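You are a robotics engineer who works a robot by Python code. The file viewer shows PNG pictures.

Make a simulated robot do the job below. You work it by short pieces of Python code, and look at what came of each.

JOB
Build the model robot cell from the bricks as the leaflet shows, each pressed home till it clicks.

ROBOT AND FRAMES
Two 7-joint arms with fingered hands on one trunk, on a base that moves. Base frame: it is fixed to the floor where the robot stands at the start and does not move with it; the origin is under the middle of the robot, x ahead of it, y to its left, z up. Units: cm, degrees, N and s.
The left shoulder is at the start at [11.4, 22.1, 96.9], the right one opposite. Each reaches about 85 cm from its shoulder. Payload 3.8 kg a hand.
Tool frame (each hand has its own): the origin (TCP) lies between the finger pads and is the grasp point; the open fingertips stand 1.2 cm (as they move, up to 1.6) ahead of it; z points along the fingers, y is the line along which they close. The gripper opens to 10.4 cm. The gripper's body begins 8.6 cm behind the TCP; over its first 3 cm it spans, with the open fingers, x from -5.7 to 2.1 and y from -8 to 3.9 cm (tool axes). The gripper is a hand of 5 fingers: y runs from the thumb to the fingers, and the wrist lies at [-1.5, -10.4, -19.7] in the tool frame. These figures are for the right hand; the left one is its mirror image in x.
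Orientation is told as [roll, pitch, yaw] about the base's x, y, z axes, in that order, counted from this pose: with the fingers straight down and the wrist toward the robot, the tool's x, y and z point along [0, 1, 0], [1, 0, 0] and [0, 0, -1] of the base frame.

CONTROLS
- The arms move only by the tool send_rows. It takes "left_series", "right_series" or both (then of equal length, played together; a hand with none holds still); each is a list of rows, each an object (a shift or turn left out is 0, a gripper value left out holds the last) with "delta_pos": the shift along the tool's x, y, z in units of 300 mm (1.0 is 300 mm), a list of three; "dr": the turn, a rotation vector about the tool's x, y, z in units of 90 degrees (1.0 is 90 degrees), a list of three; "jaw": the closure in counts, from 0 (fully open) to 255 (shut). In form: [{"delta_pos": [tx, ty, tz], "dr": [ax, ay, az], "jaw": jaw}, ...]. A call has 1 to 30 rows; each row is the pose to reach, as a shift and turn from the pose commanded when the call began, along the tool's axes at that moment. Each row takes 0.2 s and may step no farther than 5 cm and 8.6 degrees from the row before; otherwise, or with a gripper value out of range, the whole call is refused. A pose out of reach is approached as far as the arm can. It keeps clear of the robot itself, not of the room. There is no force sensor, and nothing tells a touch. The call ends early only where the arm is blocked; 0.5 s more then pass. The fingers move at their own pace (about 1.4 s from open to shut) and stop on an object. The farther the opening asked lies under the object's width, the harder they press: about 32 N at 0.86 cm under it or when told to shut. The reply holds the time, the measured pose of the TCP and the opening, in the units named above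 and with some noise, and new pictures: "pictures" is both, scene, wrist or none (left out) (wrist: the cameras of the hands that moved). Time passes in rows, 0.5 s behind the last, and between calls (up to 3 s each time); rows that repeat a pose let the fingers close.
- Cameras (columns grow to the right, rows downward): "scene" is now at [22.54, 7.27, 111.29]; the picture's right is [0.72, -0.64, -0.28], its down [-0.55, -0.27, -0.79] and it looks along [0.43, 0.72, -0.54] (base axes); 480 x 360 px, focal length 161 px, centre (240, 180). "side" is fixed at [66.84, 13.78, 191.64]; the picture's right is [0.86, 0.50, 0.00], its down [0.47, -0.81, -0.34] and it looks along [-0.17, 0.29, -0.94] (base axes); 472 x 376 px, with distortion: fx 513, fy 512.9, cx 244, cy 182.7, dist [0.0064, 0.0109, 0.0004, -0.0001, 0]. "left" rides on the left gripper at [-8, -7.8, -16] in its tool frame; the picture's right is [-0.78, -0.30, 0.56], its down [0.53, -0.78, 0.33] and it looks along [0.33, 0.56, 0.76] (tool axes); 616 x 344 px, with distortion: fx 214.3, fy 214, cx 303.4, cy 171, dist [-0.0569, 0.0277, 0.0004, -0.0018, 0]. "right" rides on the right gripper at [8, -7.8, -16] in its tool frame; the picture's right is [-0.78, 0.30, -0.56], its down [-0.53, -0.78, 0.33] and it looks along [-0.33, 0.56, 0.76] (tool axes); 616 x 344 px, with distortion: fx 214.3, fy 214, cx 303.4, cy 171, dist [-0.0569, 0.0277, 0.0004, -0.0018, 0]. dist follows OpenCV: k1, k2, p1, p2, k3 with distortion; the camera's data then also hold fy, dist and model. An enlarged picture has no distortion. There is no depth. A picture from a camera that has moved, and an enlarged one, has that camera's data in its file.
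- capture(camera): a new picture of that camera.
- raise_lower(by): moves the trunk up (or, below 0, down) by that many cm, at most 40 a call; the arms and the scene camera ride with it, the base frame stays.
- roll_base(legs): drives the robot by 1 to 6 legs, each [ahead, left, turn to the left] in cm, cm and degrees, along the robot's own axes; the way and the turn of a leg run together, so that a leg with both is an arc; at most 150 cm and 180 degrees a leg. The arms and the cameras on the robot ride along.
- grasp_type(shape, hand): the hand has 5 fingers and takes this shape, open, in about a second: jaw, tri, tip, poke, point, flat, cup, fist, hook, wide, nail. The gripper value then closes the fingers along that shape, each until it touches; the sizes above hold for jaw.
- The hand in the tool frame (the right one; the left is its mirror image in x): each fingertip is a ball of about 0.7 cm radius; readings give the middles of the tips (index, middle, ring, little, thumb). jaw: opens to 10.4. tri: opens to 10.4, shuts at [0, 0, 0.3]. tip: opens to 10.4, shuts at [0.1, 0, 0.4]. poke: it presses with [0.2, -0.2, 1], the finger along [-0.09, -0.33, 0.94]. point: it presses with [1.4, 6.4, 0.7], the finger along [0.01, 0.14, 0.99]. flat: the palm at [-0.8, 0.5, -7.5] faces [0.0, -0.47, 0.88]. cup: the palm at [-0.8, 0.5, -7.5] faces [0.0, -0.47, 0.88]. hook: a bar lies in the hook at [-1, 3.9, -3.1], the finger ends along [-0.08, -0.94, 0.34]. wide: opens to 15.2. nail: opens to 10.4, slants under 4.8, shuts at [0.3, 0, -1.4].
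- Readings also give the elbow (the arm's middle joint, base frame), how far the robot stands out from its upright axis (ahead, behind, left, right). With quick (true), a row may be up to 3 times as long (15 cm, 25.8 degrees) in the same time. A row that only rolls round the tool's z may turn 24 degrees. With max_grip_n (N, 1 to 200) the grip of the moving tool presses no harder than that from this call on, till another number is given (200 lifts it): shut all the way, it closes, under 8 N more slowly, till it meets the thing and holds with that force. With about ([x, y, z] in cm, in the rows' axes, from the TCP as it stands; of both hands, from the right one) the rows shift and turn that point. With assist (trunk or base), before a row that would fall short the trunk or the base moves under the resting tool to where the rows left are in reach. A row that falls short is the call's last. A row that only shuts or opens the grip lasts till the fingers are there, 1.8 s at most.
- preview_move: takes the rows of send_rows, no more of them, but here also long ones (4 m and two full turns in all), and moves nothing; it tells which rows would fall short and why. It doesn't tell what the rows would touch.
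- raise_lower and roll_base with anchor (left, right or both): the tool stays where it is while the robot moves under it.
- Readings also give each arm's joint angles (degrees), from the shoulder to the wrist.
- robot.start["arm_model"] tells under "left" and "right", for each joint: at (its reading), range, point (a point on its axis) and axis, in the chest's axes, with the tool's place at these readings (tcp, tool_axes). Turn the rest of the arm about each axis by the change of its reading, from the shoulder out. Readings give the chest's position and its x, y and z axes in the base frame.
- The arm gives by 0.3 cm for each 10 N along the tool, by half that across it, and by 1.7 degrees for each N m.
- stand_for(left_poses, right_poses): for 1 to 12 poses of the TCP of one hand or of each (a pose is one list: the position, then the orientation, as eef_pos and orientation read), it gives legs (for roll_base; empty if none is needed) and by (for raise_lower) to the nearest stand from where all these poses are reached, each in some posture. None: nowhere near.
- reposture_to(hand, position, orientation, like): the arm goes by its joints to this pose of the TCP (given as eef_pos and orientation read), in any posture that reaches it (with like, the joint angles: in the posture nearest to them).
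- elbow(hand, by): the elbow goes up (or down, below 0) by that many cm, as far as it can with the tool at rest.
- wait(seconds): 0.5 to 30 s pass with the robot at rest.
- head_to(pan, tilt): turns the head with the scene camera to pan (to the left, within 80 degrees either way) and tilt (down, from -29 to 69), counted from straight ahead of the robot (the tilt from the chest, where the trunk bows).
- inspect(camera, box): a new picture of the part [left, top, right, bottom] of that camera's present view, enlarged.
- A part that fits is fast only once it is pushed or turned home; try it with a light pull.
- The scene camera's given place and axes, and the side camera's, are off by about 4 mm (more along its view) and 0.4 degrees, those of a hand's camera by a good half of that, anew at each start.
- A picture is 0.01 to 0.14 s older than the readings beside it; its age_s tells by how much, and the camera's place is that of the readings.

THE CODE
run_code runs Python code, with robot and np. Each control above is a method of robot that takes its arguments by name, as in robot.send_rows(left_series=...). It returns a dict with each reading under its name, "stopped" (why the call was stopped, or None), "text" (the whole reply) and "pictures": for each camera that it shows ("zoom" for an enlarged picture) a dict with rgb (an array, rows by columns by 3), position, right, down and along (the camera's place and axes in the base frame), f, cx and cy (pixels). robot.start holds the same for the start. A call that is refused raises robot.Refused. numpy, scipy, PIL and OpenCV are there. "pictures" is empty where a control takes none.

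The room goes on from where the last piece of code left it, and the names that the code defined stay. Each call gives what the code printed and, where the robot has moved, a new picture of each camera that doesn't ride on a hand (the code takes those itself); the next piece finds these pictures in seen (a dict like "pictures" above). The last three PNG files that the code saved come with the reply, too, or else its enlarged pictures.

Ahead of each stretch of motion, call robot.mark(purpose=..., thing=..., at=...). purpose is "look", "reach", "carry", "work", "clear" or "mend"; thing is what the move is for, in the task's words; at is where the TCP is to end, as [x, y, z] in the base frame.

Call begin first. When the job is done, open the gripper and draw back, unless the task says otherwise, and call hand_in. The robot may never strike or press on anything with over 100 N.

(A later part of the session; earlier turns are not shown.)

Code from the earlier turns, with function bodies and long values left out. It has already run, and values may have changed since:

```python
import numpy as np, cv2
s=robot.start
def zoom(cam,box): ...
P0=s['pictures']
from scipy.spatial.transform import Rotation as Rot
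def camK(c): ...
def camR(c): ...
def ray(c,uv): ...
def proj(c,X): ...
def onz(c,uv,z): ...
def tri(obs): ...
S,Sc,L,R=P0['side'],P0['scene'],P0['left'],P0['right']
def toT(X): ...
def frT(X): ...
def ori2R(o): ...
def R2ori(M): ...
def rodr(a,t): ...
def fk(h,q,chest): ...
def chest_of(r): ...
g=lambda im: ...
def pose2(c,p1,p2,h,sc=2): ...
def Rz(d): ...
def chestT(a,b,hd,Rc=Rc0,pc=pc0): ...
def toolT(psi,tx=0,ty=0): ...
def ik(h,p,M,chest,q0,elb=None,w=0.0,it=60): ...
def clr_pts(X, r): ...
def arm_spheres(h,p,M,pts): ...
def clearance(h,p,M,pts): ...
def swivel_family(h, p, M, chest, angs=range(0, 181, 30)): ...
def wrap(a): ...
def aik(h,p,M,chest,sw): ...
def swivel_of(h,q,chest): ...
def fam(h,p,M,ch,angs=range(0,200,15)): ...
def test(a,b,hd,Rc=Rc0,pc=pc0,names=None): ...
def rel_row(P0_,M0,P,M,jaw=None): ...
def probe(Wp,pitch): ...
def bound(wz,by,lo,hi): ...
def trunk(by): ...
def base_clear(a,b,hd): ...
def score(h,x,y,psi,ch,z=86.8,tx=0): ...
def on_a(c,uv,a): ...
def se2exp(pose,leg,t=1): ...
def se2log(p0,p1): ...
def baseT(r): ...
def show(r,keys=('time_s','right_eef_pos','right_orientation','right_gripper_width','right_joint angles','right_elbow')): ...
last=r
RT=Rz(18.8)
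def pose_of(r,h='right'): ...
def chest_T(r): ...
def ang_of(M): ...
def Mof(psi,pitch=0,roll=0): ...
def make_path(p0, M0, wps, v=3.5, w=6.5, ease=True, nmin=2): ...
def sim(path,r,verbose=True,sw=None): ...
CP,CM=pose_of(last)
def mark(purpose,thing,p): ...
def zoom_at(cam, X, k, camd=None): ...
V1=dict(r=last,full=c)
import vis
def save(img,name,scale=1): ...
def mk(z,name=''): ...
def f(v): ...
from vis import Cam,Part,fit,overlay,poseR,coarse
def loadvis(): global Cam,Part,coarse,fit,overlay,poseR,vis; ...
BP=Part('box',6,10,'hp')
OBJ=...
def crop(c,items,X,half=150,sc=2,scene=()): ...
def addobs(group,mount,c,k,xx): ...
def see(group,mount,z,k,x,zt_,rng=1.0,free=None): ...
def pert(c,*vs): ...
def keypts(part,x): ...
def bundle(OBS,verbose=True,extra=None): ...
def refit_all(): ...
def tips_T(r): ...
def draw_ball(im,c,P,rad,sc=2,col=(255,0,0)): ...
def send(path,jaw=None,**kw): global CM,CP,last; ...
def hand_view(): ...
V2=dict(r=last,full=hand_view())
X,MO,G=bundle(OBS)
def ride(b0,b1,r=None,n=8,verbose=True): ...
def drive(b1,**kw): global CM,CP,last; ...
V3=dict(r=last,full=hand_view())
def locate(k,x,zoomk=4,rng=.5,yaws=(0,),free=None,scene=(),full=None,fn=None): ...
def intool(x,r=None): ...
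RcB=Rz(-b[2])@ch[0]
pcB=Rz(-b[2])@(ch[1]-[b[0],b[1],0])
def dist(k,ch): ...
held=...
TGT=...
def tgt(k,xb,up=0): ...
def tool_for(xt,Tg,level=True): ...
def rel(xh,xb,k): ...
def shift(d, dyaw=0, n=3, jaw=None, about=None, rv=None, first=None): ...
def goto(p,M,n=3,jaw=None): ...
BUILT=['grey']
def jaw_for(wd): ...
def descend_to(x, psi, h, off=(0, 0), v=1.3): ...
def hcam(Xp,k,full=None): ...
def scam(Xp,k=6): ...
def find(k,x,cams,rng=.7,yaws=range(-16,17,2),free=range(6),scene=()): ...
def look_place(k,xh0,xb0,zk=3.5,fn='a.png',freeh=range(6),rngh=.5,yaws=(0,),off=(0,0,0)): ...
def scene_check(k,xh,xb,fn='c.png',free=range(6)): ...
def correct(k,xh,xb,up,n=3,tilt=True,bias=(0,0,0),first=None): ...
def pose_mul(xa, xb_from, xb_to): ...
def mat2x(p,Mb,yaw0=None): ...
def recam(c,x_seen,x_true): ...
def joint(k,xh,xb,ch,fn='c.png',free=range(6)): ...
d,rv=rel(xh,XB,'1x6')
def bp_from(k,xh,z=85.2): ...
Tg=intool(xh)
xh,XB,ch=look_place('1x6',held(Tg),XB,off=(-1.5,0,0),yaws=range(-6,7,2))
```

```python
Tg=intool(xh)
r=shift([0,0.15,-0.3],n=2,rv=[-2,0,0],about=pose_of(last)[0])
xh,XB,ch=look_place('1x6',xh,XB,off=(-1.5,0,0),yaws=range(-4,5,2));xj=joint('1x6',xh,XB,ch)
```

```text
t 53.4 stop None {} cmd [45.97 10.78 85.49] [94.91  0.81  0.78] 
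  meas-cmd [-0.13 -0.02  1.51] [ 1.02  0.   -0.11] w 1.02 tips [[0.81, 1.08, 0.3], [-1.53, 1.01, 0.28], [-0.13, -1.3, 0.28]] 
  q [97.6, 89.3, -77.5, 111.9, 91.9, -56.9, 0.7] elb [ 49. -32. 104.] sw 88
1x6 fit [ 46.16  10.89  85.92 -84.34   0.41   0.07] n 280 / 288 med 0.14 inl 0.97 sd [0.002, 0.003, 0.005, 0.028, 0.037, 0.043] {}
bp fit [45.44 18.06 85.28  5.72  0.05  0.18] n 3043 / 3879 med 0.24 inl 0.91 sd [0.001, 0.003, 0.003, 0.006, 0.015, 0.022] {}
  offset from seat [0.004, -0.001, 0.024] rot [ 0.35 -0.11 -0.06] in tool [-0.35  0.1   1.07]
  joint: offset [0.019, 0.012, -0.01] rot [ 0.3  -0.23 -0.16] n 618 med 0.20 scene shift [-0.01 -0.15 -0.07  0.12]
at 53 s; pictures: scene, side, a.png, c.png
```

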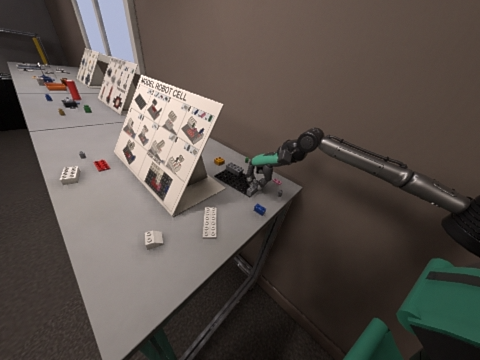

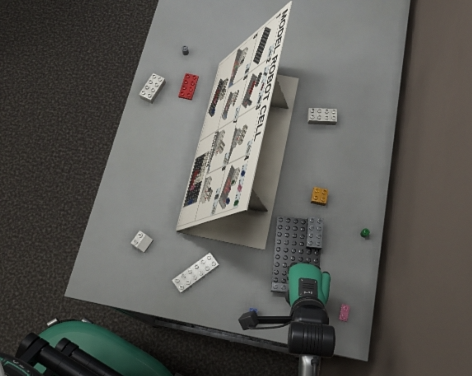

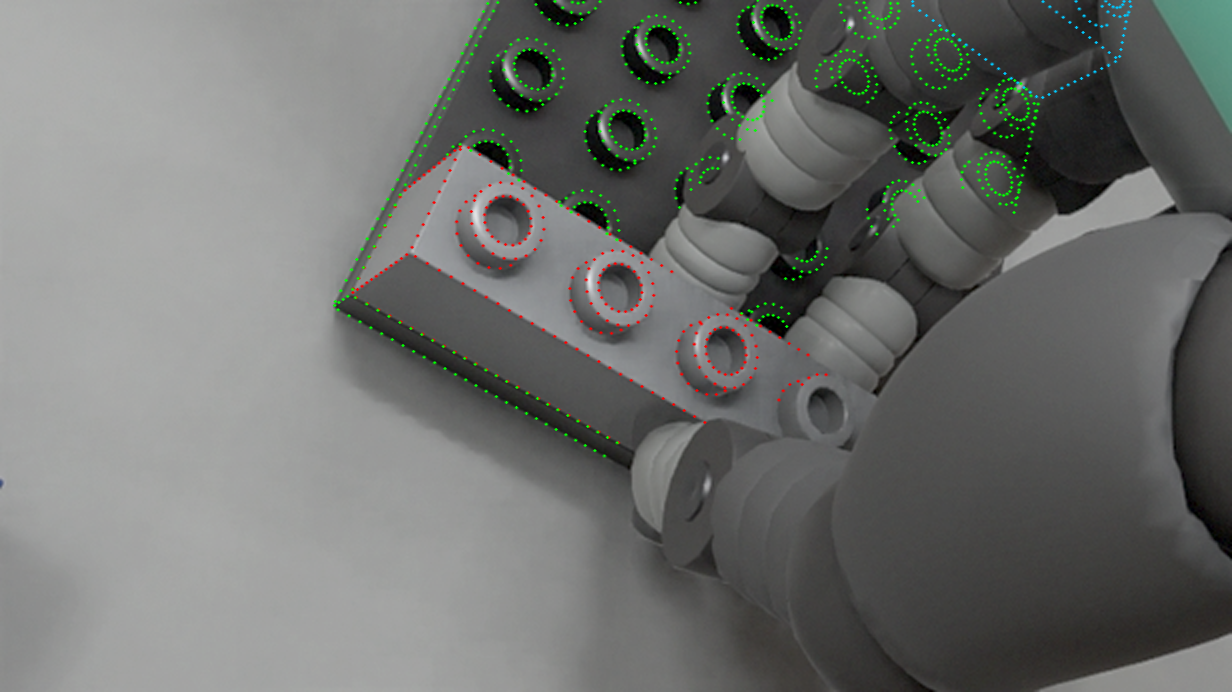

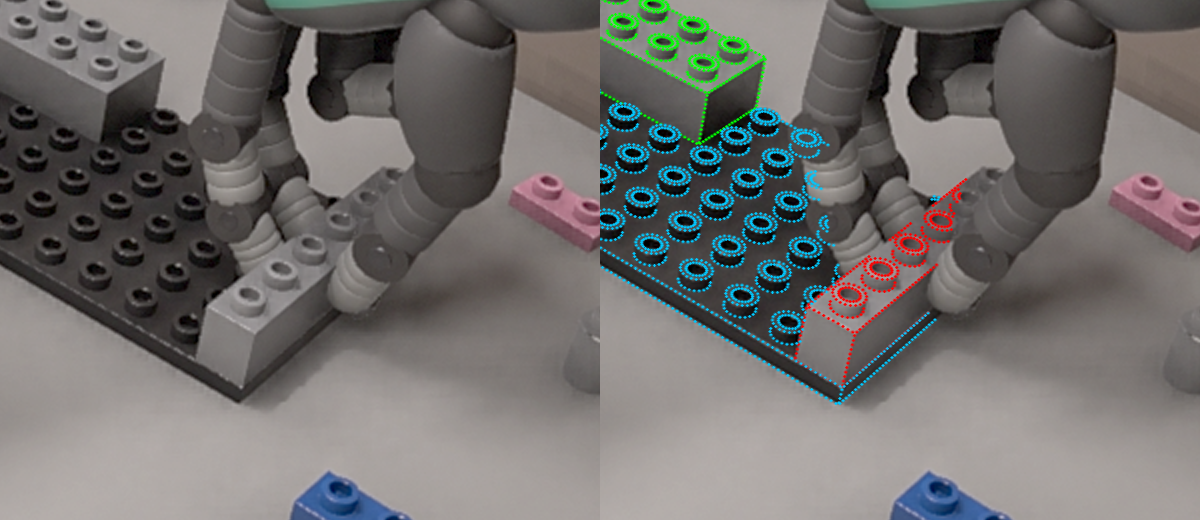

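```python
pm,Mm=pose_of(last);Tg=intool(xh)
path=goto(np.r_[CP[:2],pm[2]+0.0],Mm,3)+[(np.r_[CP[:2]+[.1*t,0],pm[2]+0.25],Rz(-6*t)@Mm) for t in (.33,.67,1)]
r=send(path)
xh0=held(Tg);xh=find('1x6',xh0,[hcam(xh0[:3]+[-1.5,0,1.3],3.5)],yaws=range(-10,11,2))
xh,XB,ch=look_place('1x6',xh,bp_from('1x6',xh),off=(-1.5,0,0));xj=joint('1x6',xh,XB,ch)
```

```text
t 55.0 stop None {} cmd [46.07 10.78 87.25] [88.8 -0.2  0.7] 
  meas-cmd [ 0.08 -0.02  0.04] [-0.  -0.1  0.1] w 0.96 tips [[0.15, 1.34, 0.27], [-1.07, 0.78, 0.21], [0.54, -1.07, 0.22]] 
  q [97.5, 90.2, -76.5, 114.6, 86.8, -57.7, 9.9] elb [ 49. -33. 104.] sw 88
1x6 fit [ 47.13  10.84  86.33 -98.72  -0.2    0.25] n 130 / 243 med 0.45 inl 0.65 sd [0.035, 0.03, 0.054, 0.227, 0.449, 0.439] {}
1x6 fit [ 47.43  10.15  86.78 -98.2   -0.92  -1.53] n 116 / 224 med 0.56 inl 0.59 sd [0.032, 0.054, 0.113, 0.43, 0.481, 0.812] {}
bp fit [47.95 17.56 85.25 -8.37 -0.33  0.01] n 1115 / 3474 med 0.47 inl 0.68 sd [0.008, 0.016, 0.019, 0.035, 0.096, 0.114] {}
  offset from seat [0.569, -0.213, 0.851] rot [-0.6  -1.53  0.18] in tool [-1.31 -0.59  0.5 ]
  joint: offset [0.581, -0.216, 0.81] rot [-1.22 -1.29  0.45] n 271 med 0.52 scene shift [-0.02  0.44 -0.04 -0.07]
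at 56 s; pictures: scene, side, a.png, c.png
```

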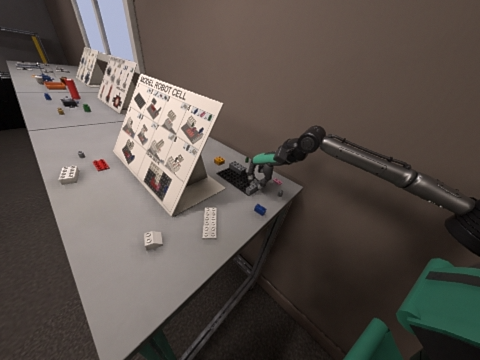

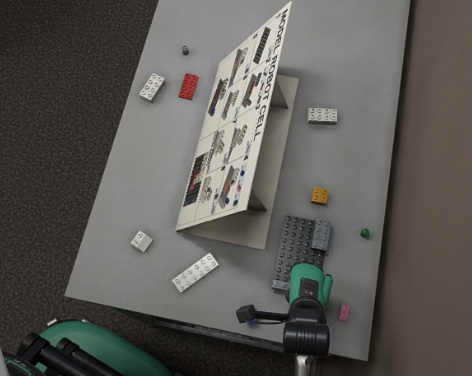

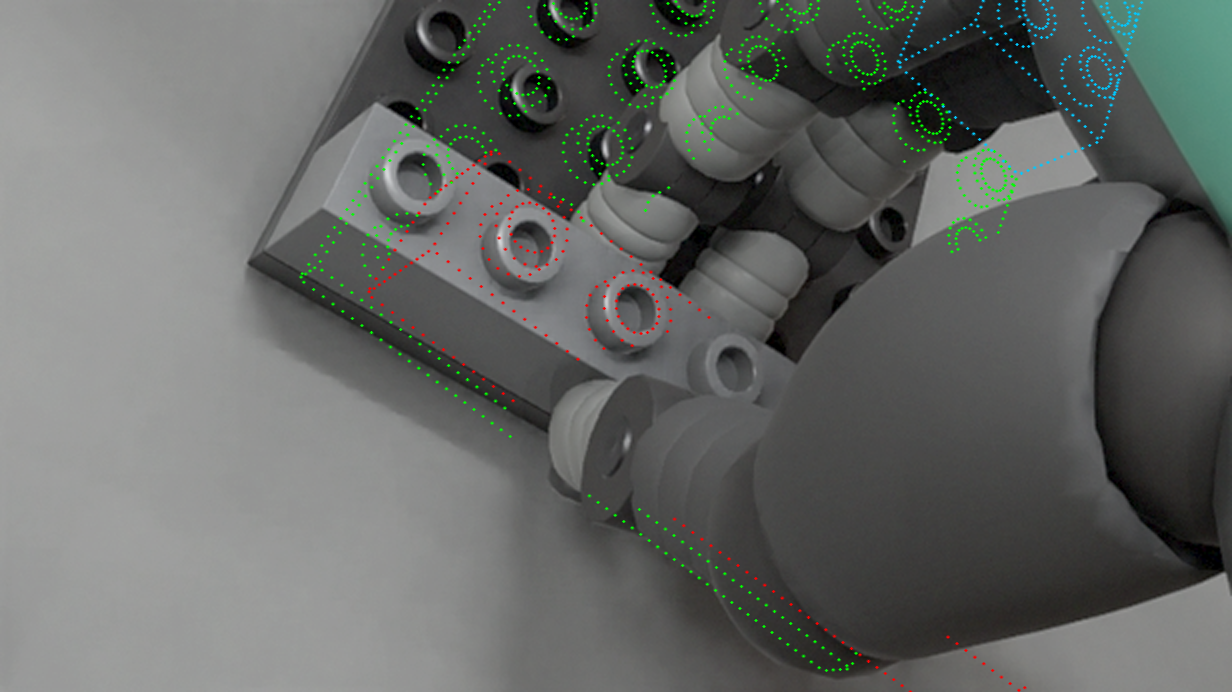

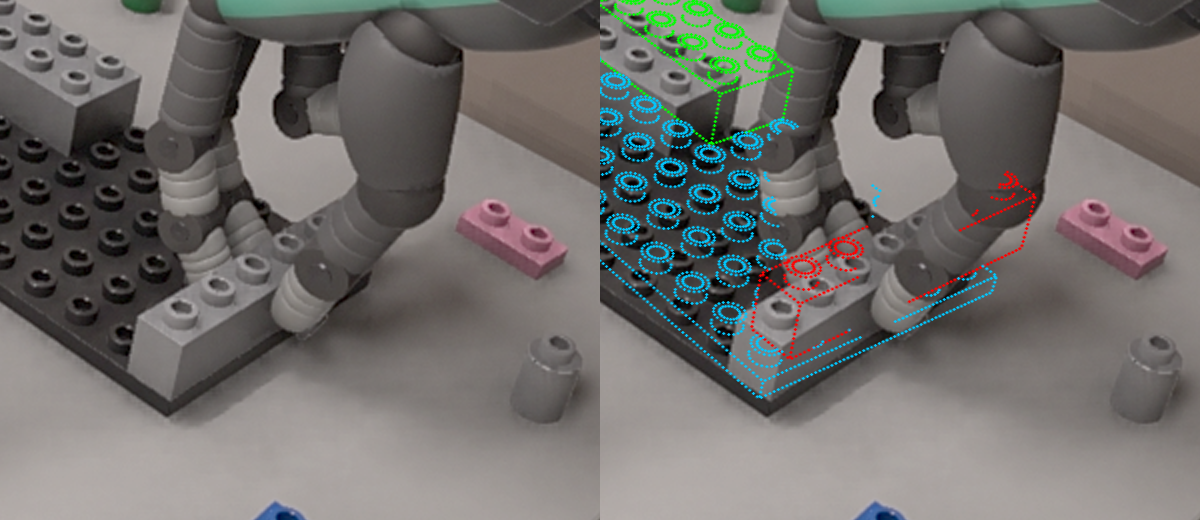

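```python
def side_bp(xb0,rng=1.5,yaws=range(-8,9,2),fn=None):
    c=pert(mk(zoom_at('side',xb0[:3]+[0,0,1],4,S)),MO['side']);x0=np.r_[xb0[:2],85.22,xb0[3],0,0]
    x0=coarse([c],BP,x0,rng=rng,step=.1,yaws=yaws,labels=['top','so','si']);sc=[(OBJ[j][0],tgt(j,x0)) for j in BUILT]
    print('side bp',end='');x,_=fit([c],BP,x0,scene=sc,ws=(.2,.1,.07,.05))
    if fn:save(overlay(c,[(BP,x)]+[(OBJ[j][0],tgt(j,x)) for j in BUILT]),fn)
    return x
XB=side_bp(np.array([46.3,18,85.2,-1,0,0]),rng=.7,yaws=range(-4,5,1),fn='b.png')
xh,XB,ch=look_place('1x6',tgt('1x6',XB,.1),XB,off=(-1.5,0,0),yaws=(-1,0,1));xj=joint('1x6',xh,XB,ch)
```

```text
side bp fit [46.29 18.06 85.22 -0.19  0.    0.  ] n 2167 / 3111 med 0.35 inl 0.78 sd [0.001, 0.001, 0.017] {}
1x6 fit [ 46.17  10.94  85.88 -90.67  -0.01   0.1 ] n 261 / 267 med 0.12 inl 0.98 sd [0.002, 0.003, 0.006, 0.028, 0.035, 0.039] {}
bp fit [46.24 18.15 85.18 -0.62 -0.26  0.17] n 2872 / 3714 med 0.25 inl 0.92 sd [0.001, 0.003, 0.004, 0.007, 0.018, 0.026] {}
  offset from seat [0.001, -0.008, 0.035] rot [ 0.25 -0.07 -0.04] in tool [-0.04  0.17  1.41]
  joint: offset [0.018, 0.011, -0.01] rot [ 0.13 -0.17 -0.11] n 556 med 0.22 scene shift [ 0.15 -0.07  0.04  0.04]
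at 56 s; pictures: b.png, a.png, c.png
```

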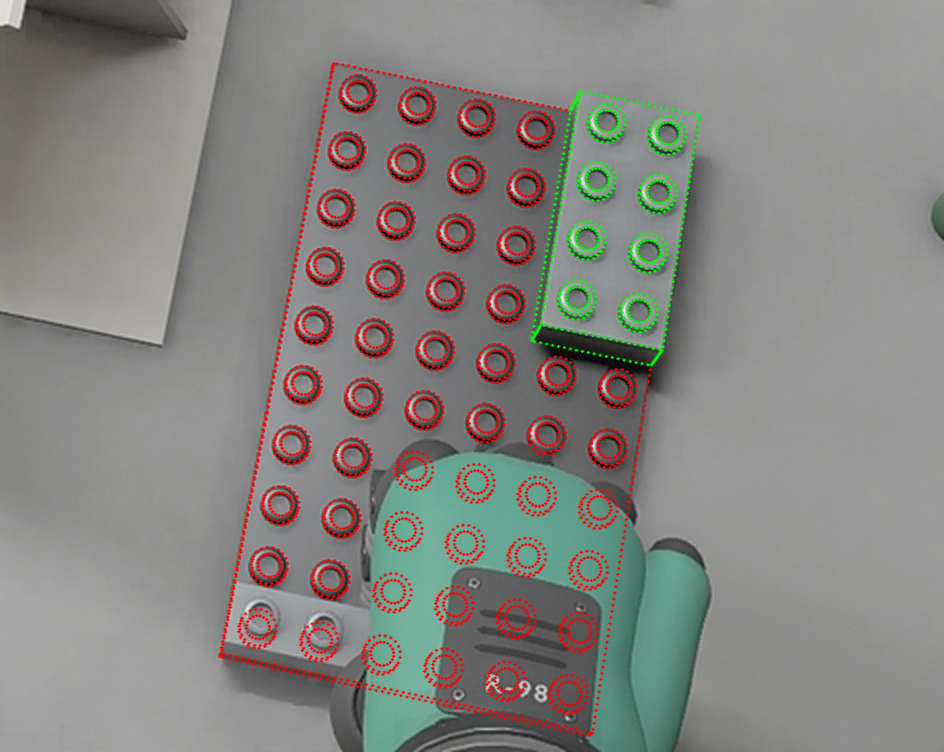

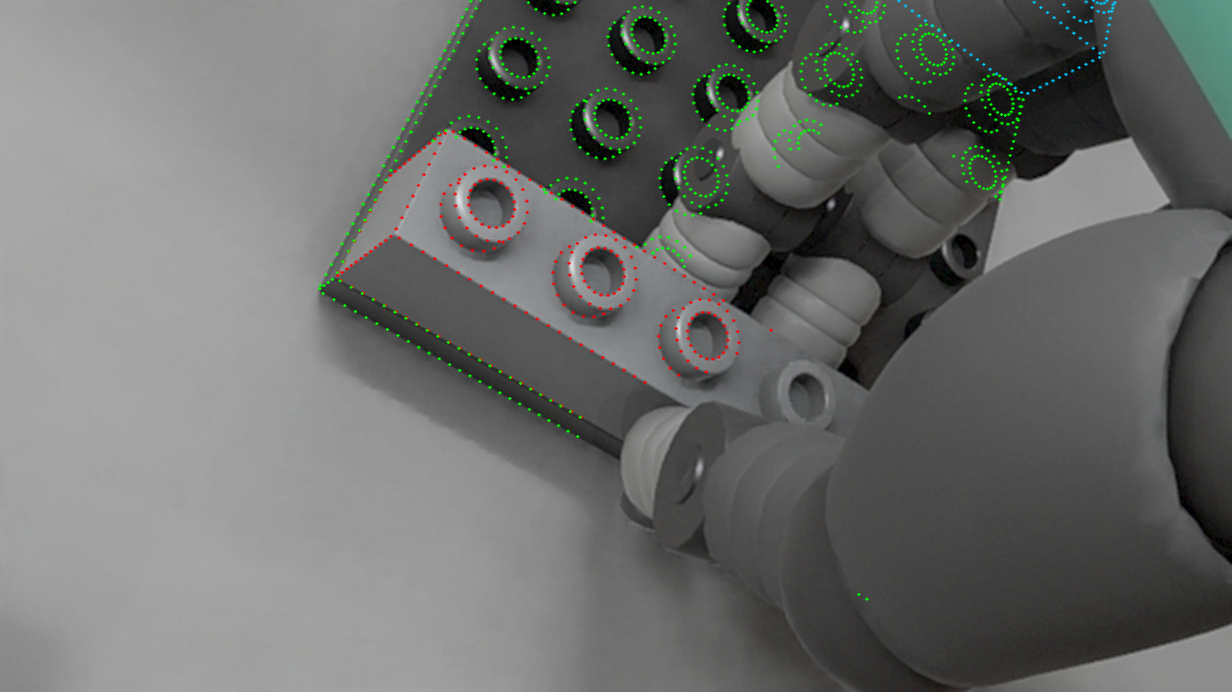

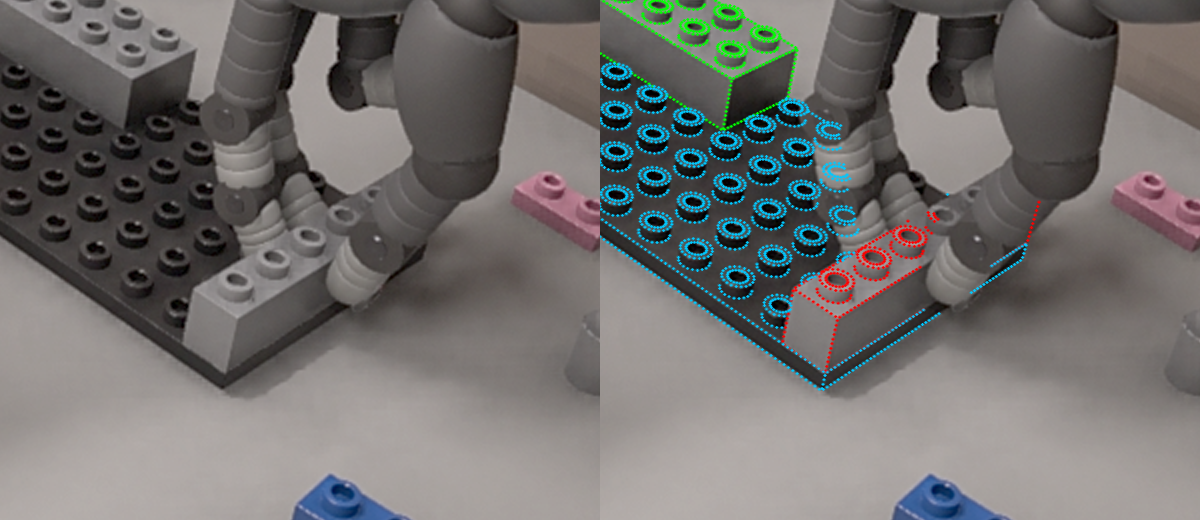

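```python
BUILT=['grey','1x6'];XB=np.r_[XB[:2],85.2,XB[3],0,0]
poly=np.array([[25.3,-15],[25.3,15],[22.5,22],[15,30],[4,31],[-31.6,8],[-31.6,-8],[4,-31],[15,-30],[22.5,-22]])
pp=np.vstack([poly[i]+np.linspace(0,1,12)[:,None]*(poly[(i+1)%len(poly)]-poly[i]) for i in range(len(poly))])
path=make_path(CP,CM,[(CP[0],CP[1],91,88),(44,0,97,78)])
sim(path,last)
def fake(r,p,M,q=None,b=None):
    r=dict(r);r['right_eef_pos']=list(frT(p));r['right_orientation']=list(R2ori(RT@M))
    if q is not None:r['right_joint angles']=list(q)
    return r
q=np.array(last['right_joint angles'],float)
for p,M in path:q,e,pts=ik('right',p,M,chest_T(last),q)
SA=[-21,-25.5,97]
leg,w=ride(baseT(last),SA,fake(last,*path[-1],q))
ch=chestT(*SA,RcB,pcB);print({k:round(dist(k,ch),1) for k in('red','whiteF','far','redP','greyRF')})
```

```text
0 [46.1 10.8 88.9] [89. -0.  0.] q [ 99.  90. -75. 114.  87. -61.  10.] e0.0 sw86 elb [ 49. -32. 104.] [ 9.5 18.8 12.6]
1 [46.  10.6 92. ] [87.  0.  0.] q [101.  89. -73. 114.  88. -66.  12.] e0.0 sw84 elb [ 49. -32. 105.] [ 9.4 21.3 12.2]
2 [45.7  8.7 94.3] [85.  0.  0.] q [104.  91. -70. 117.  89. -70.  14.] e0.0 sw82 elb [ 49. -33. 105.] [ 9.7 23.7 13.3]
3 [45.2  6.1 95.8] [83.  0.  0.] q [105.  96. -69. 121.  90. -72.  17.] e0.0 sw81 elb [ 48. -36. 105.] [10.4 24.8 14.2]
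4 [44.6  3.1 96.6] [81.  0.  0.] q [107. 101. -67. 126.  92. -74.  19.] e0.0 sw81 elb [ 47. -38. 105.] [11.3 24.8 15.6]
5 [44.2  1.1 96.9] [79.  0.  0.] q [108. 105. -67. 130.  93. -75.  20.] e0.0 sw81 elb [ 46. -40. 105.] [12.2 24.8 16.9]
6 [44. -0. 97.] [78.  0.  0.] q [108. 108. -66. 131.  94. -75.  21.] e0.0 sw81 elb [ 46. -41. 105.] [12.8 24.8 17.6]
[ -3.5 -28.2  72.7] [44.  0. 97.] 78.0 [12.8 24.8 17.6  3.6]
[ -5.6 -27.4  75.7] [40.3  3.2 97. ] 81.0 [14.3 23.2 13.   3.8]
[ -7.8 -26.8  78.8] [36.5  6.2 97. ] 84.0 [15.9 21.7  8.4  3.3]
[ -9.9 -26.3  81.8] [32.5  9.  97. ] 87.0 [17.7 20.4  3.9  2.9]
[-12.1 -25.9  84.8] [28.4 11.6 97. ] 90.0 [19.7 19.2  0.5  2.3]
[-14.3 -25.6  87.9] [24.2 14.  97. ] 93.0 [21.9 18.2 -1.3  1.4]
[-16.6 -25.5  90.9] [19.8 16.2 97. ] 96.0 [24.2 17.3  2.5  1.7]
[-18.8 -25.4  94. ] [15.3 18.1 97. ] 99.0 [26.6 16.5  6.5  1.8]
[-21.  -25.5  97. ] [10.7 19.7 97. ] 102.0 [29.2 15.9 10.6  2.8]
{'red': np.float64(58.0), 'whiteF': np.float64(53.6), 'far': np.float64(57.5), 'redP': np.float64(51.0), 'greyRF': np.float64(65.4)}
at 56 s; pictures: none, as the robot has not moved
```

```python
mark('clear','dark grey 1x6 brick',[CP[0],CP[1],92])
robot.send_rows(right_series=[{'jaw':jaw_for(3.2)}])
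mark('reach','red 2x4 plate',[13.7,52.3,86.2])
path=make_path(CP,CM,[(CP[0],CP[1],91,89),(41,7,97,92),(36,6,98,95)])
print(sim(path,last,False))
send(path,jaw=[jaw_for(3.2)]*2+[jaw_for(7.6)]*(len(path)-2))
b0=baseT(last);mid=[-13,-28,84];SA=[-21.3,-25.8,97]
legs=[se2log(b0,mid),se2log(mid,SA)]
print([round(base_clear(*se2exp(b,l,t)),1) for b,l in ((b0,legs[0]),(mid,legs[1])) for t in np.linspace(0,1,5)])
q=np.array(last['right_joint angles'],float)
for b,l in ((b0,legs[0]),(mid,legs[1])):
    for t in (.33,.67,1):
        ch=chestT(*se2exp(b,l,t),RcB,pcB);q,e,pts=ik('right',CP,CM,ch,q);print(q.round(0),round(e,1),pts[3].round(0),clearance('right',CP,CM,pts).round(1))
```

```text
[ 9.43 18.83  7.64]
t 59.5 stop None {} cmd [36.  6. 98.] [95.  0.  0.] 
  meas-cmd [ 0.09 -0.17 -0.04] [ 0.1   0.01 -0.3 ] w 7.44 tips [[0.87, 4.48, 0.35], [-0.87, 4.56, 0.4], [-0.06, -4.63, 0.31]] 
  q [105.5, 90.9, -62.6, 129.7, 95.6, -75.4, 19.4] elb [ 49. -33. 105.] sw 80
[np.float64(3.6), np.float64(4.3), np.float64(4.4), np.float64(4.7), np.float64(4.6), np.float64(4.6), np.float64(3.2), np.float64(3.0), np.float64(2.7), np.float64(3.2)]
[105. 101. -63. 128. 100. -74.  11.] 0.0 [ 44. -34. 105.] [13.8 23.   7.6]
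[106. 109. -64. 125. 103. -74.   4.] 0.0 [ 40. -35. 105.] [18.2 21.7  7.6]
[106. 116. -65. 120. 105. -75.  -4.] 0.0 [ 36. -35. 105.] [21.4 20.7  7.6]
[108. 124. -67. 117. 108. -76. -11.] 0.0 [ 32. -34. 105.] [21.4 18.8  7.6]
[109. 130. -68. 112. 110. -79. -19.] 0.0 [ 28. -32. 104.] [21.4 17.1  7.6]
[110. 135. -68. 105. 110. -82. -25.] 0.0 [ 24. -30. 104.] [21.4 15.8  7.6]
at 60 s; pictures: scene, side
```

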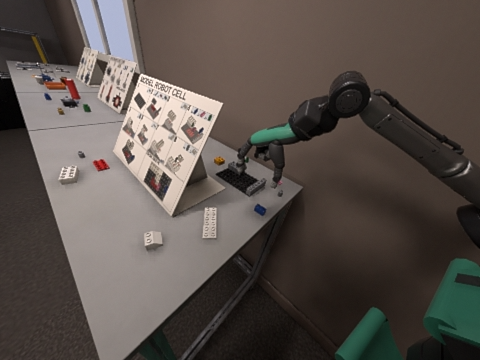

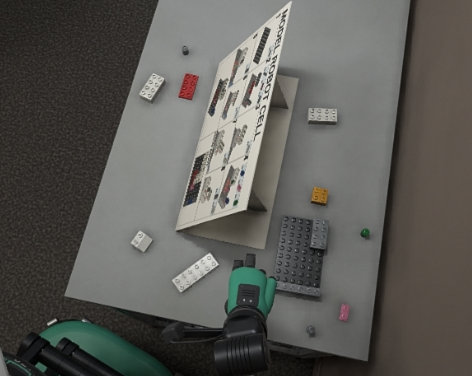

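```python
r=robot.roll_base(legs=legs,anchor='right');last=r
print(baseT(r),r['stopped'],r.get('cut short'),pose_of(r)[0],ang_of(pose_of(r)[1]),r['right_joint angles'],r['time_s'],r['stands out'],r['chest position'])
pm,Mm=pose_of(r);CP=pm.copy();CM=Mof(ang_of(Mm)[0])
xr=X['red'].copy();xr[2]=85.15
path=make_path(CP,CM,[(24,7,99,97),(12,17,98,96),(11,35,95,92),(xr[0]-.3,xr[1]-1.5,92.5,89),(xr[0],xr[1],90.5,90+xr[3])],v=3.2)
sim(path,last)
```

```text
[-21.53 -25.95  96.9 ] None None [35.93  6.11 98.05] [95.3  0.1  0.3] [115.0, 133.3, -69.5, 104.4, 107.2, -84.9, -24.7] 64.4 [37.2, 37.3, 57.3, 67.4] [14.19, -20.18, 105.38]
0 [34.3  6.1 98.3] [96.  0.  0.] q [115. 134. -69. 108. 107. -84. -22.] e0.0 sw69 elb [ 24. -30. 102.] [23.  16.3  6.7]
1 [31.3  6.2 98.6] [96.  0.  0.] q [116. 136. -68. 114. 108. -84. -18.] e0.0 sw69 elb [ 24. -31. 102.] [25.9 16.3  5.9]
2 [28.3  6.5 98.8] [97.  0.  0.] q [116. 137. -67. 120. 108. -84. -14.] e0.0 sw69 elb [ 24. -31. 102.] [28.8 16.3  5.9]
3 [25.3  6.8 99. ] [97.  0.  0.] q [116. 137. -66. 125. 109. -83.  -9.] e0.0 sw70 elb [ 23. -31. 102.] [31.8 16.3  5.7]
4 [22.3  7.4 99. ] [97.  0.  0.] q [115. 137. -65. 130. 108. -82.  -4.] e0.0 sw71 elb [ 24. -31. 102.] [34.7 16.3  5.6]
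5 [19.5  8.7 98.9] [97.  0.  0.] q [114. 134. -64. 134. 107. -80.   2.] e0.0 sw73 elb [ 24. -30. 103.] [34.1 16.3  5.9]
6 [17.  10.3 98.7] [97.  0.  0.] q [112. 131. -63. 136. 105. -78.   9.] e0.0 sw76 elb [ 25. -29. 104.] [33.2 16.3  6.6]
7 [14.7 12.3 98.5] [97.  0.  0.] q [110. 126. -62. 137. 103. -77.  15.] e0.0 sw78 elb [ 26. -26. 105.] [32.  16.3  7.8]
8 [12.9 14.7 98.3] [96.  0.  0.] q [107. 120. -61. 137.  99. -76.  21.] e0.0 sw81 elb [ 27. -24. 105.] [31.  16.3  9.1]
9 [11.9 17.5 97.9] [96.  0.  0.] q [104. 113. -61. 134.  95. -75.  25.] e0.0 sw82 elb [ 28. -20. 106.] [30.2 16.3  9.7]
10 [11.6 20.5 97.5] [95.  0.  0.] q [102. 107. -61. 130.  91. -75.  27.] e0.0 sw82 elb [ 29. -17. 106.] [29.7 16.3  9.7]
11 [11.4 23.5 97. ] [95.  0.  0.] q [100. 101. -62. 126.  87. -75.  29.] e0.0 sw82 elb [ 29. -14. 106.] [29.6 16.3  9.7]
12 [11.2 26.5 96.5] [94.  0.  0.] q [ 99.  96. -62. 121.  83. -75.  30.] e0.0 sw81 elb [ 28. -11. 106.] [29.8 16.3  9.5]
13 [11.1 29.5 96. ] [93.  0.  0.] q [ 98.  90. -63. 115.  80. -75.  30.] e0.0 sw81 elb [ 28.  -8. 105.] [30.3 15.9  9.3]
14 [11.  32.4 95.4] [93.  0.  0.] q [ 97.  85. -63. 110.  77. -75.  30.] e0.0 sw79 elb [ 27.  -6. 105.] [31.  14.7  9.1]
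15 [11.  35.4 94.9] [92.  0.  0.] q [ 97.  79. -64. 103.  75. -75.  29.] e0.0 sw78 elb [ 26.  -3. 104.] [31.9 13.7  8.5]
16 [11.2 38.4 94.6] [91.  0.  0.] q [ 97.  74. -64.  96.  73. -75.  27.] e0.0 sw77 elb [ 25.  -1. 104.] [33.1 13.   7.5]
17 [11.6 41.4 94.3] [91.  0.  0.] q [ 98.  69. -65.  88.  72. -74.  24.] e0.0 sw75 elb [ 24.   1. 104.] [34.4 12.6  6.5]
18 [12.1 44.4 93.9] [90.  0.  0.] q [ 99.  63. -65.  79.  70. -73.  21.] e0.0 sw74 elb [ 22.   4. 104.] [36.1 12.4  6.1]
19 [12.7 47.3 93.5] [90.  0.  0.] q [100.  58. -65.  69.  69. -72.  17.] e0.0 sw72 elb [ 20.   6. 104.] [38.  12.4  6.3]
20 [13.3 50.2 92.7] [89.  0.  0.] q [101.  52. -66.  58.  69. -70.  12.] e0.0 sw71 elb [ 18.   8. 104.] [40.4 12.5  5.6]
21 [13.6 51.7 91.4] [89.  0.  0.] q [101.  48. -66.  51.  68. -68.  10.] e0.0 sw70 elb [ 16.   9. 104.] [41.8 12.3  4.6]
22 [13.7 52.3 90.5] [88.  0.  0.] q [101.  47. -66.  49.  68. -66.   9.] e0.0 sw70 elb [ 16.  10. 104.] [42.3 12.2  4.1]
at 64 s; pictures: scene, side
```

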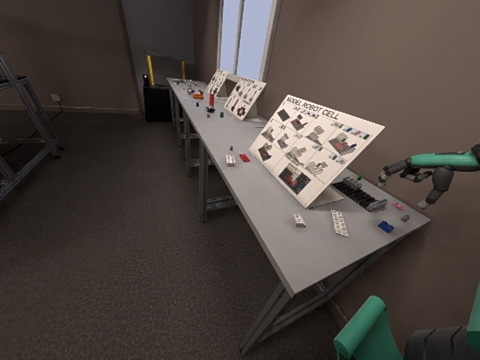

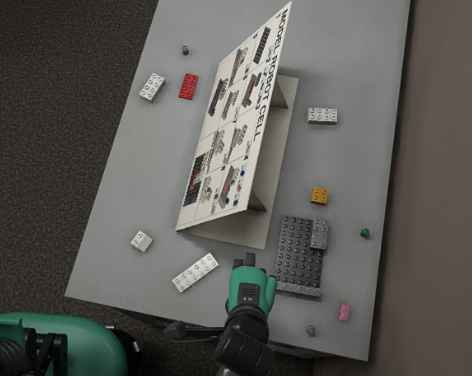

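```python
r=send(path)
full=hand_view();xr,c=locate('red',xr,zoomk=4,full=full,fn='a.png')
xwf,c=locate('whiteF',X['whiteF'],zoomk=3.5,full=full)
xgr,c=locate('greyRF',np.r_[X['greyRF'][:2],xr[2],0,0,0],zoomk=6,full=full)
save(full['rgb'],'b.png',2)
```

```text
t 69.5 stop None {} cmd [13.71 52.26 90.5 ] [88.49  0.    0.  ] 
  meas-cmd [-0.08  0.1   0.11] [-0.29  0.51  0.01] w 7.47 tips [[0.87, 4.48, 0.35], [-0.87, 4.56, 0.4], [-0.06, -4.63, 0.31]] 
  q [101.2, 46.3, -65.5, 48.3, 68.6, -67.0, 8.3] elb [ 16.  10. 104.] sw 69
red fit [13.7  52.31 85.2  -1.53  0.    0.  ] n 584 / 594 med 0.15 inl 0.97 sd [0.002, 0.001, 0.004, 0.014] {}
whiteF fit [  5.77  49.74  85.23 -15.79   0.     0.  ] n 571 / 575 med 0.22 inl 0.90 sd [0.001, 0.001, 0.005, 0.018] {}
greyRF fit [10.72 61.37 85.2   0.    0.    0.  ] n 157 / 157 med 0.35 inl 0.76 sd [0.002, 0.003] {}
at 69 s; pictures: scene, side, a.png, b.png
```

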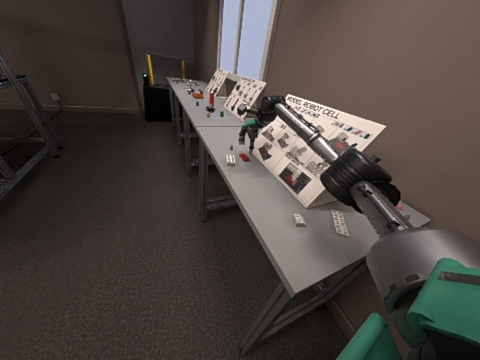

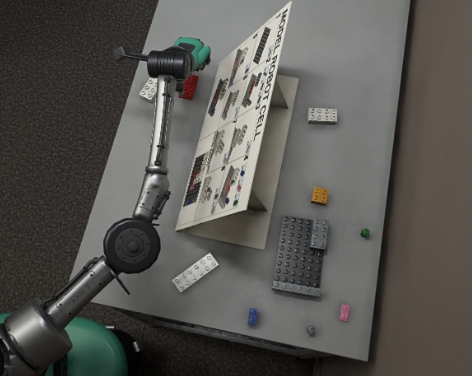

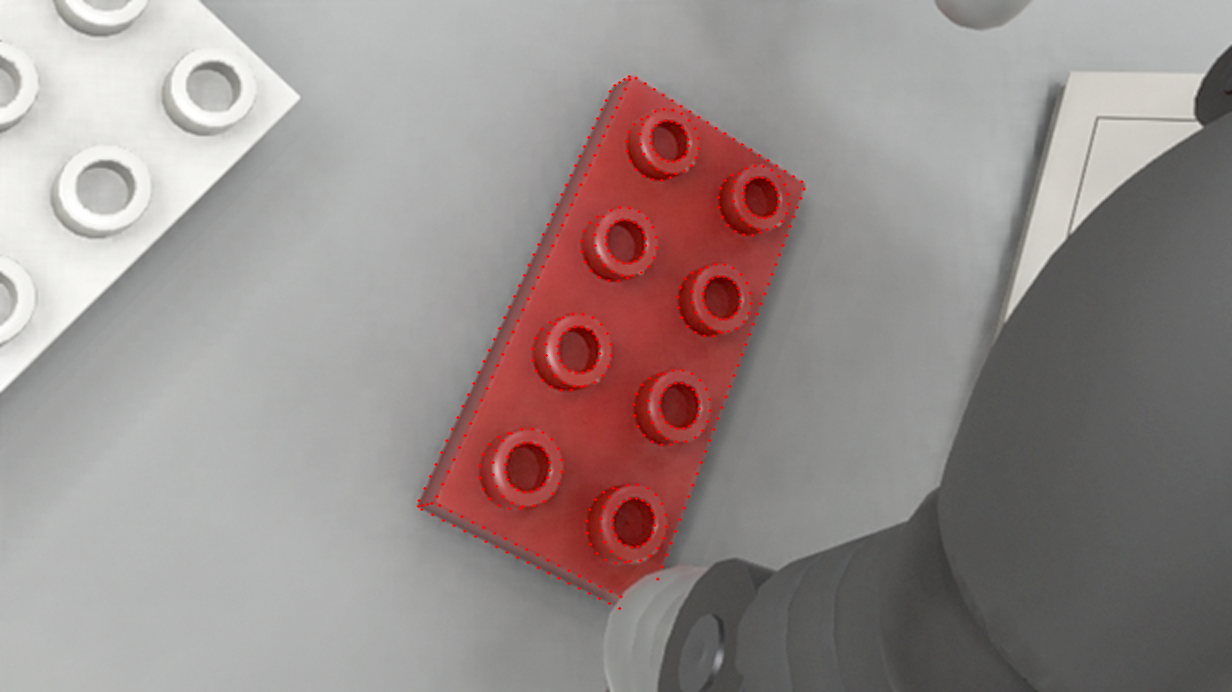

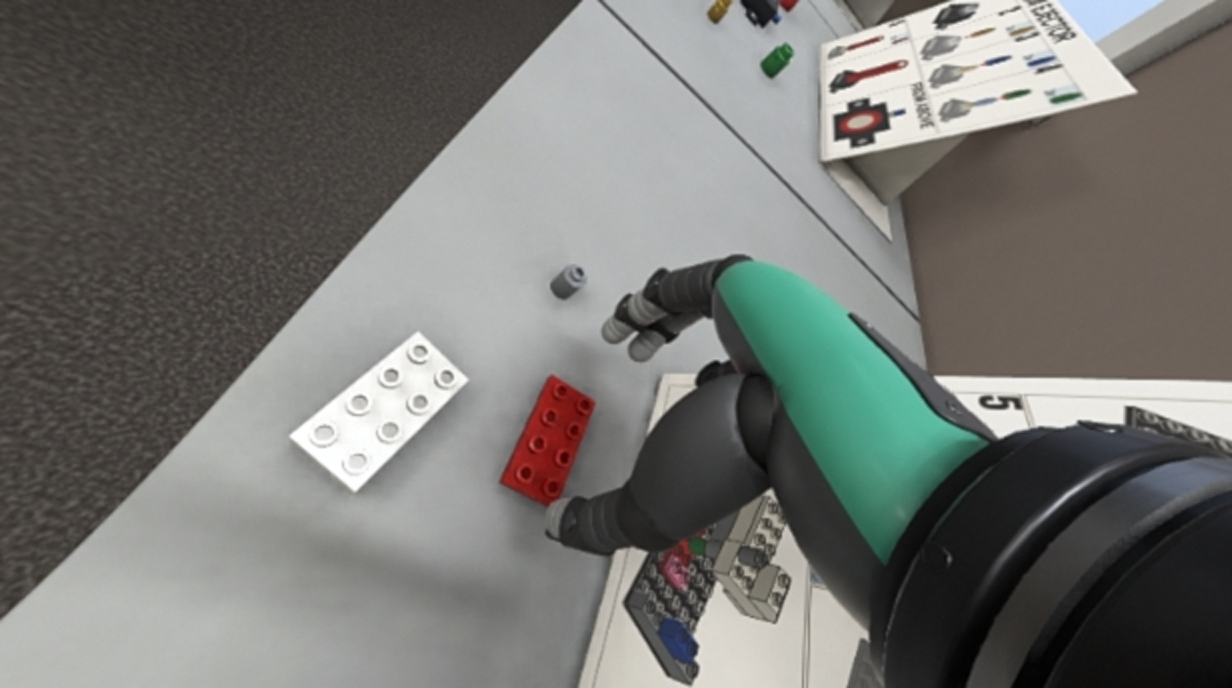

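```python
r=send(descend_to(xr,xr[3]+90,0.75,(-.1,.05),v=1.1))
full=hand_view();xr2,c=locate('red',xr,zoomk=3,full=full)
im=overlay(c,[(OBJ['red'][0],xr2)])
for j in (0,1,4):draw_ball(im,c,tips_T(last)[j],.6,2,(0,255,0))
save(im,'a.png');print(intool(xr2)[0],'cam height',c.pos[2]-xr2[2])
zs=zoom_at('scene',xr2[:3]+[0,0,1],6);save(g(zs['rgb']),'b.png',2)
```

```text
t 70.9 stop None {} cmd [13.63 52.21 85.9 ] [88.47  0.    0.  ] 
  meas-cmd [0.12 0.06 0.18] [0.21 0.39 0.04] w 7.41 tips [[0.87, 4.48, 0.35], [-0.87, 4.55, 0.32], [-0.06, -4.63, 0.31]] 
  q [95.6, 47.7, -65.1, 50.9, 68.0, -62.2, 9.8] elb [ 17.   9. 102.] sw 71
red fit [13.61 52.19 85.25 -1.53  0.    0.  ] n 566 / 590 med 0.20 inl 0.96 sd [0.003, 0.003, 0.006, 0.025] {}
[ 0.14 -0.08  0.83] cam height 16.89328316537744
at 71 s; pictures: scene, side, a.png, b.png
```

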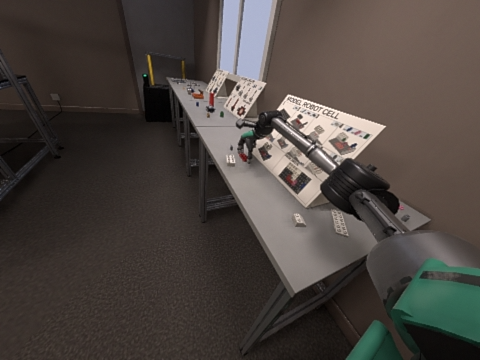

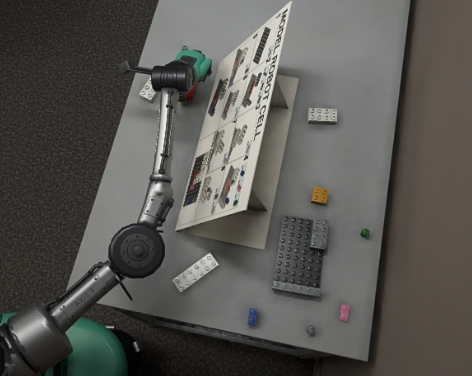

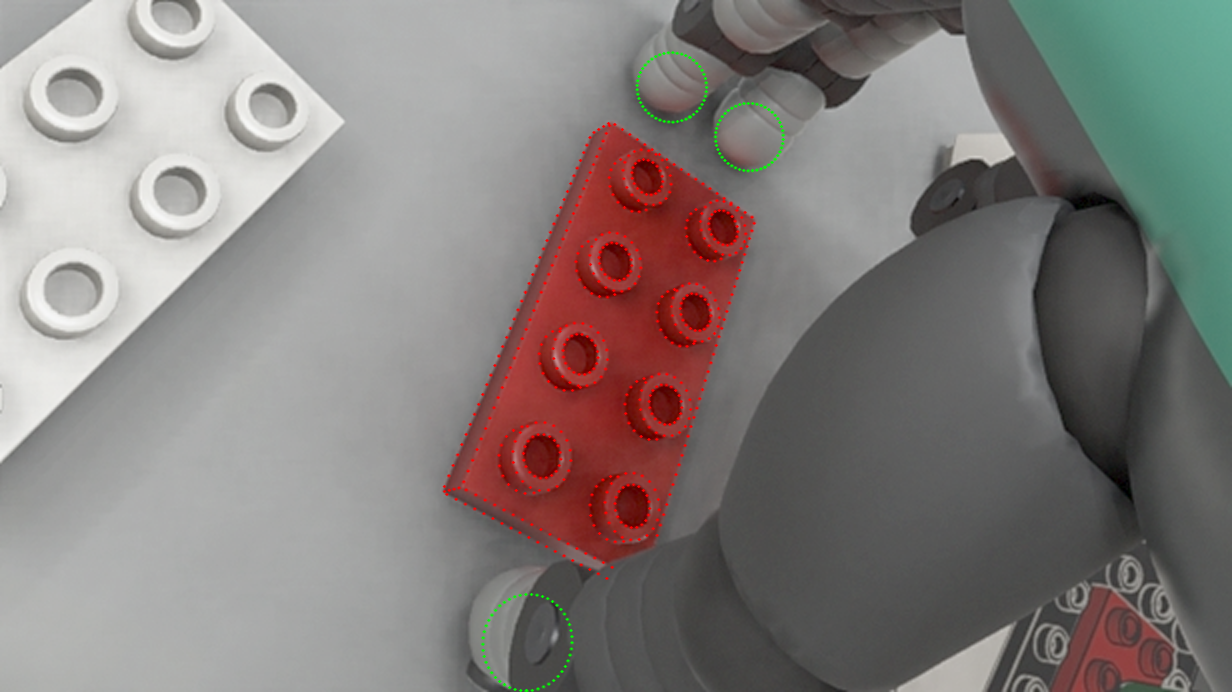

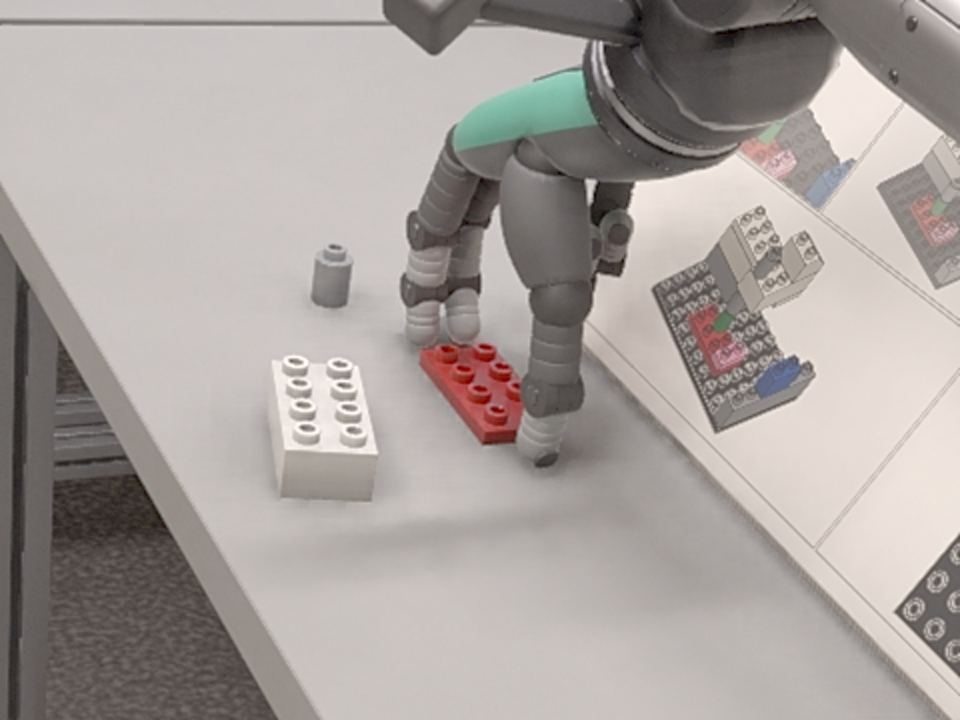

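```python
r=robot.send_rows(right_series=[rel_row(CP,CM,CP+[0,0,.15],CM,255)]*4,max_grip_n=12);CP=CP+[0,0,.15];last=r
print(r['time_s'],r['right_gripper_width'],r['right_fingertips'],pose_of(r)[0]-CP)
MOUNT=[]
def tool_from_cam(full=None):
    # tool pose that goes with the hand camera's given pose (no reading noise between the two)
    full=full or hand_view();c=mk(full);p,M=pose_of(last);MOUNT.append((M.T@(c.pos-p),M.T@c.R.T))
    t=np.mean([m[0] for m in MOUNT]+[[8,-7.8,-16]]*6,0);Rm=Rot.from_matrix([m[1] for m in MOUNT]).mean().as_matrix()
    M2=c.R.T@Rm.T;return c.pos-M2@t,M2
for V in (V1,V2,V3,dict(r=s,full=P0['right'])):
    c=mk(V['full']);p,M=pose_of(V['r']);MOUNT.append((M.T@(c.pos-p),M.T@c.R.T))
print([m[0] for m in MOUNT])
_tc={}
def tcam():
    if _tc.get('r') is not last:_tc['r']=last;_tc['v']=tool_from_cam()
    return _tc['v']
def intool(x,r=None):
    p,M=tcam();return M.T@(x[:3]-p),M.T@poseR(x)
def held(Tg,r=None):
    p,M=tcam();return mat2x(p+M@Tg[0],M@Tg[1])
def tips_T(r):
    p,M=tcam();return p+np.array(r['right_fingertips'])@M.T
c=hcam(xr2[:3]+[0,0,.5],3);xh=find('red',xr2,[c],rng=.5,yaws=range(-6,7,2));print(intool(xh)[0],'cam height',c.pos[2]-xh[2])
im=overlay(c,[(OBJ['red'][0],xh)])
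for j in (0,1,4):draw_ball(im,c,tips_T(last)[j],.6,2,(0,255,0))
save(im,'a.png')
```

```text
72.2 5.96 [[0.8, 3.69, 0.4], [-0.88, 3.78, 0.35], [-2.49, -0.65, -5.52], [-3.65, -0.79, -6.19], [0.05, -3.68, 0.3]] [0.12 0.11 0.07]
[array([  7.86,  -7.83, -15.95]), array([  8.01,  -7.95, -16.06]), array([  8.08,  -7.73, -15.95]), array([  8.12,  -7.78, -15.92])]
red fit [13.61 52.38 85.24 -1.81  0.06  0.02] n 514 / 528 med 0.19 inl 0.96 sd [0.005, 0.005, 0.009, 0.034, 0.067, 0.07] {}
[-0.06  0.12  1.01] cam height 16.949474845774347
at 72 s; pictures: scene, side, a.png
```

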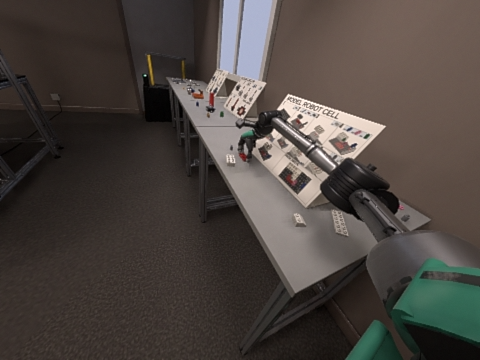

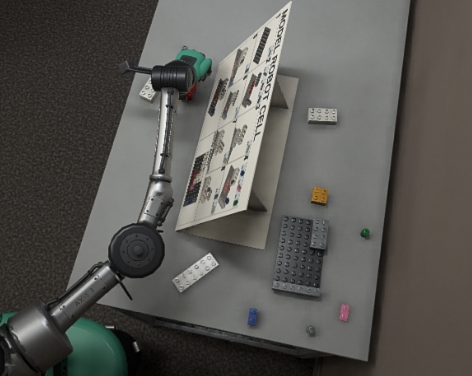

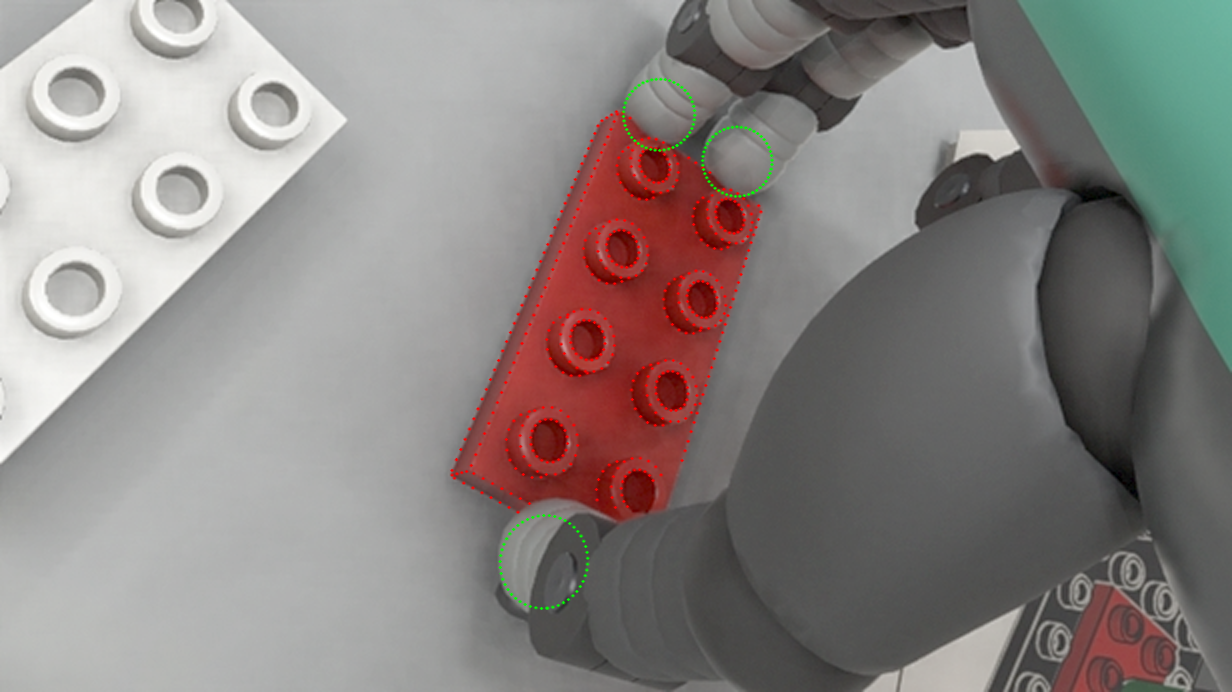

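```python
Tg=intool(xh)
mark('carry','red 2x4 plate',[44.6,18.1,87.3])
r=shift([0,0,3.0],n=4)
x0=held(Tg);c=hcam(x0[:3]+[0,0,.5],3);xh=find('red',x0,[c],rng=.4,yaws=range(-4,5,2));print(intool(xh)[0],x0)
im=overlay(c,[(OBJ['red'][0],xh)]);save(im,'a.png')
zs=zoom_at('scene',xh[:3]+[0,0,1],6);save(g(zs['rgb']),'b.png',2)
```

```text
t 73.5 stop None {} cmd [13.63 52.21 89.05] [88.47  0.    0.  ] 
  meas-cmd [-0.05  0.04 -0.11] [-0.19  0.4   0.13] w 3.49 tips [[0.9, 2.45, 0.39], [-0.95, 2.58, 0.36], [-0.04, -2.38, 0.22]] 
  q [99.2, 47.3, -66.3, 49.8, 69.0, -65.0, 9.2] elb [ 16.   9. 103.] sw 71
red fit [13.96 52.66 87.93  1.71  3.96  2.18] n 102 / 293 med 0.51 inl 0.63 sd [0.051, 0.058, 0.098, 0.466, 0.954, 0.803] {}
[-0.3   0.5   1.09] [13.71 52.29 88.02 -1.8  -0.21 -0.01]
at 75 s; pictures: scene, side, a.png, b.png
```

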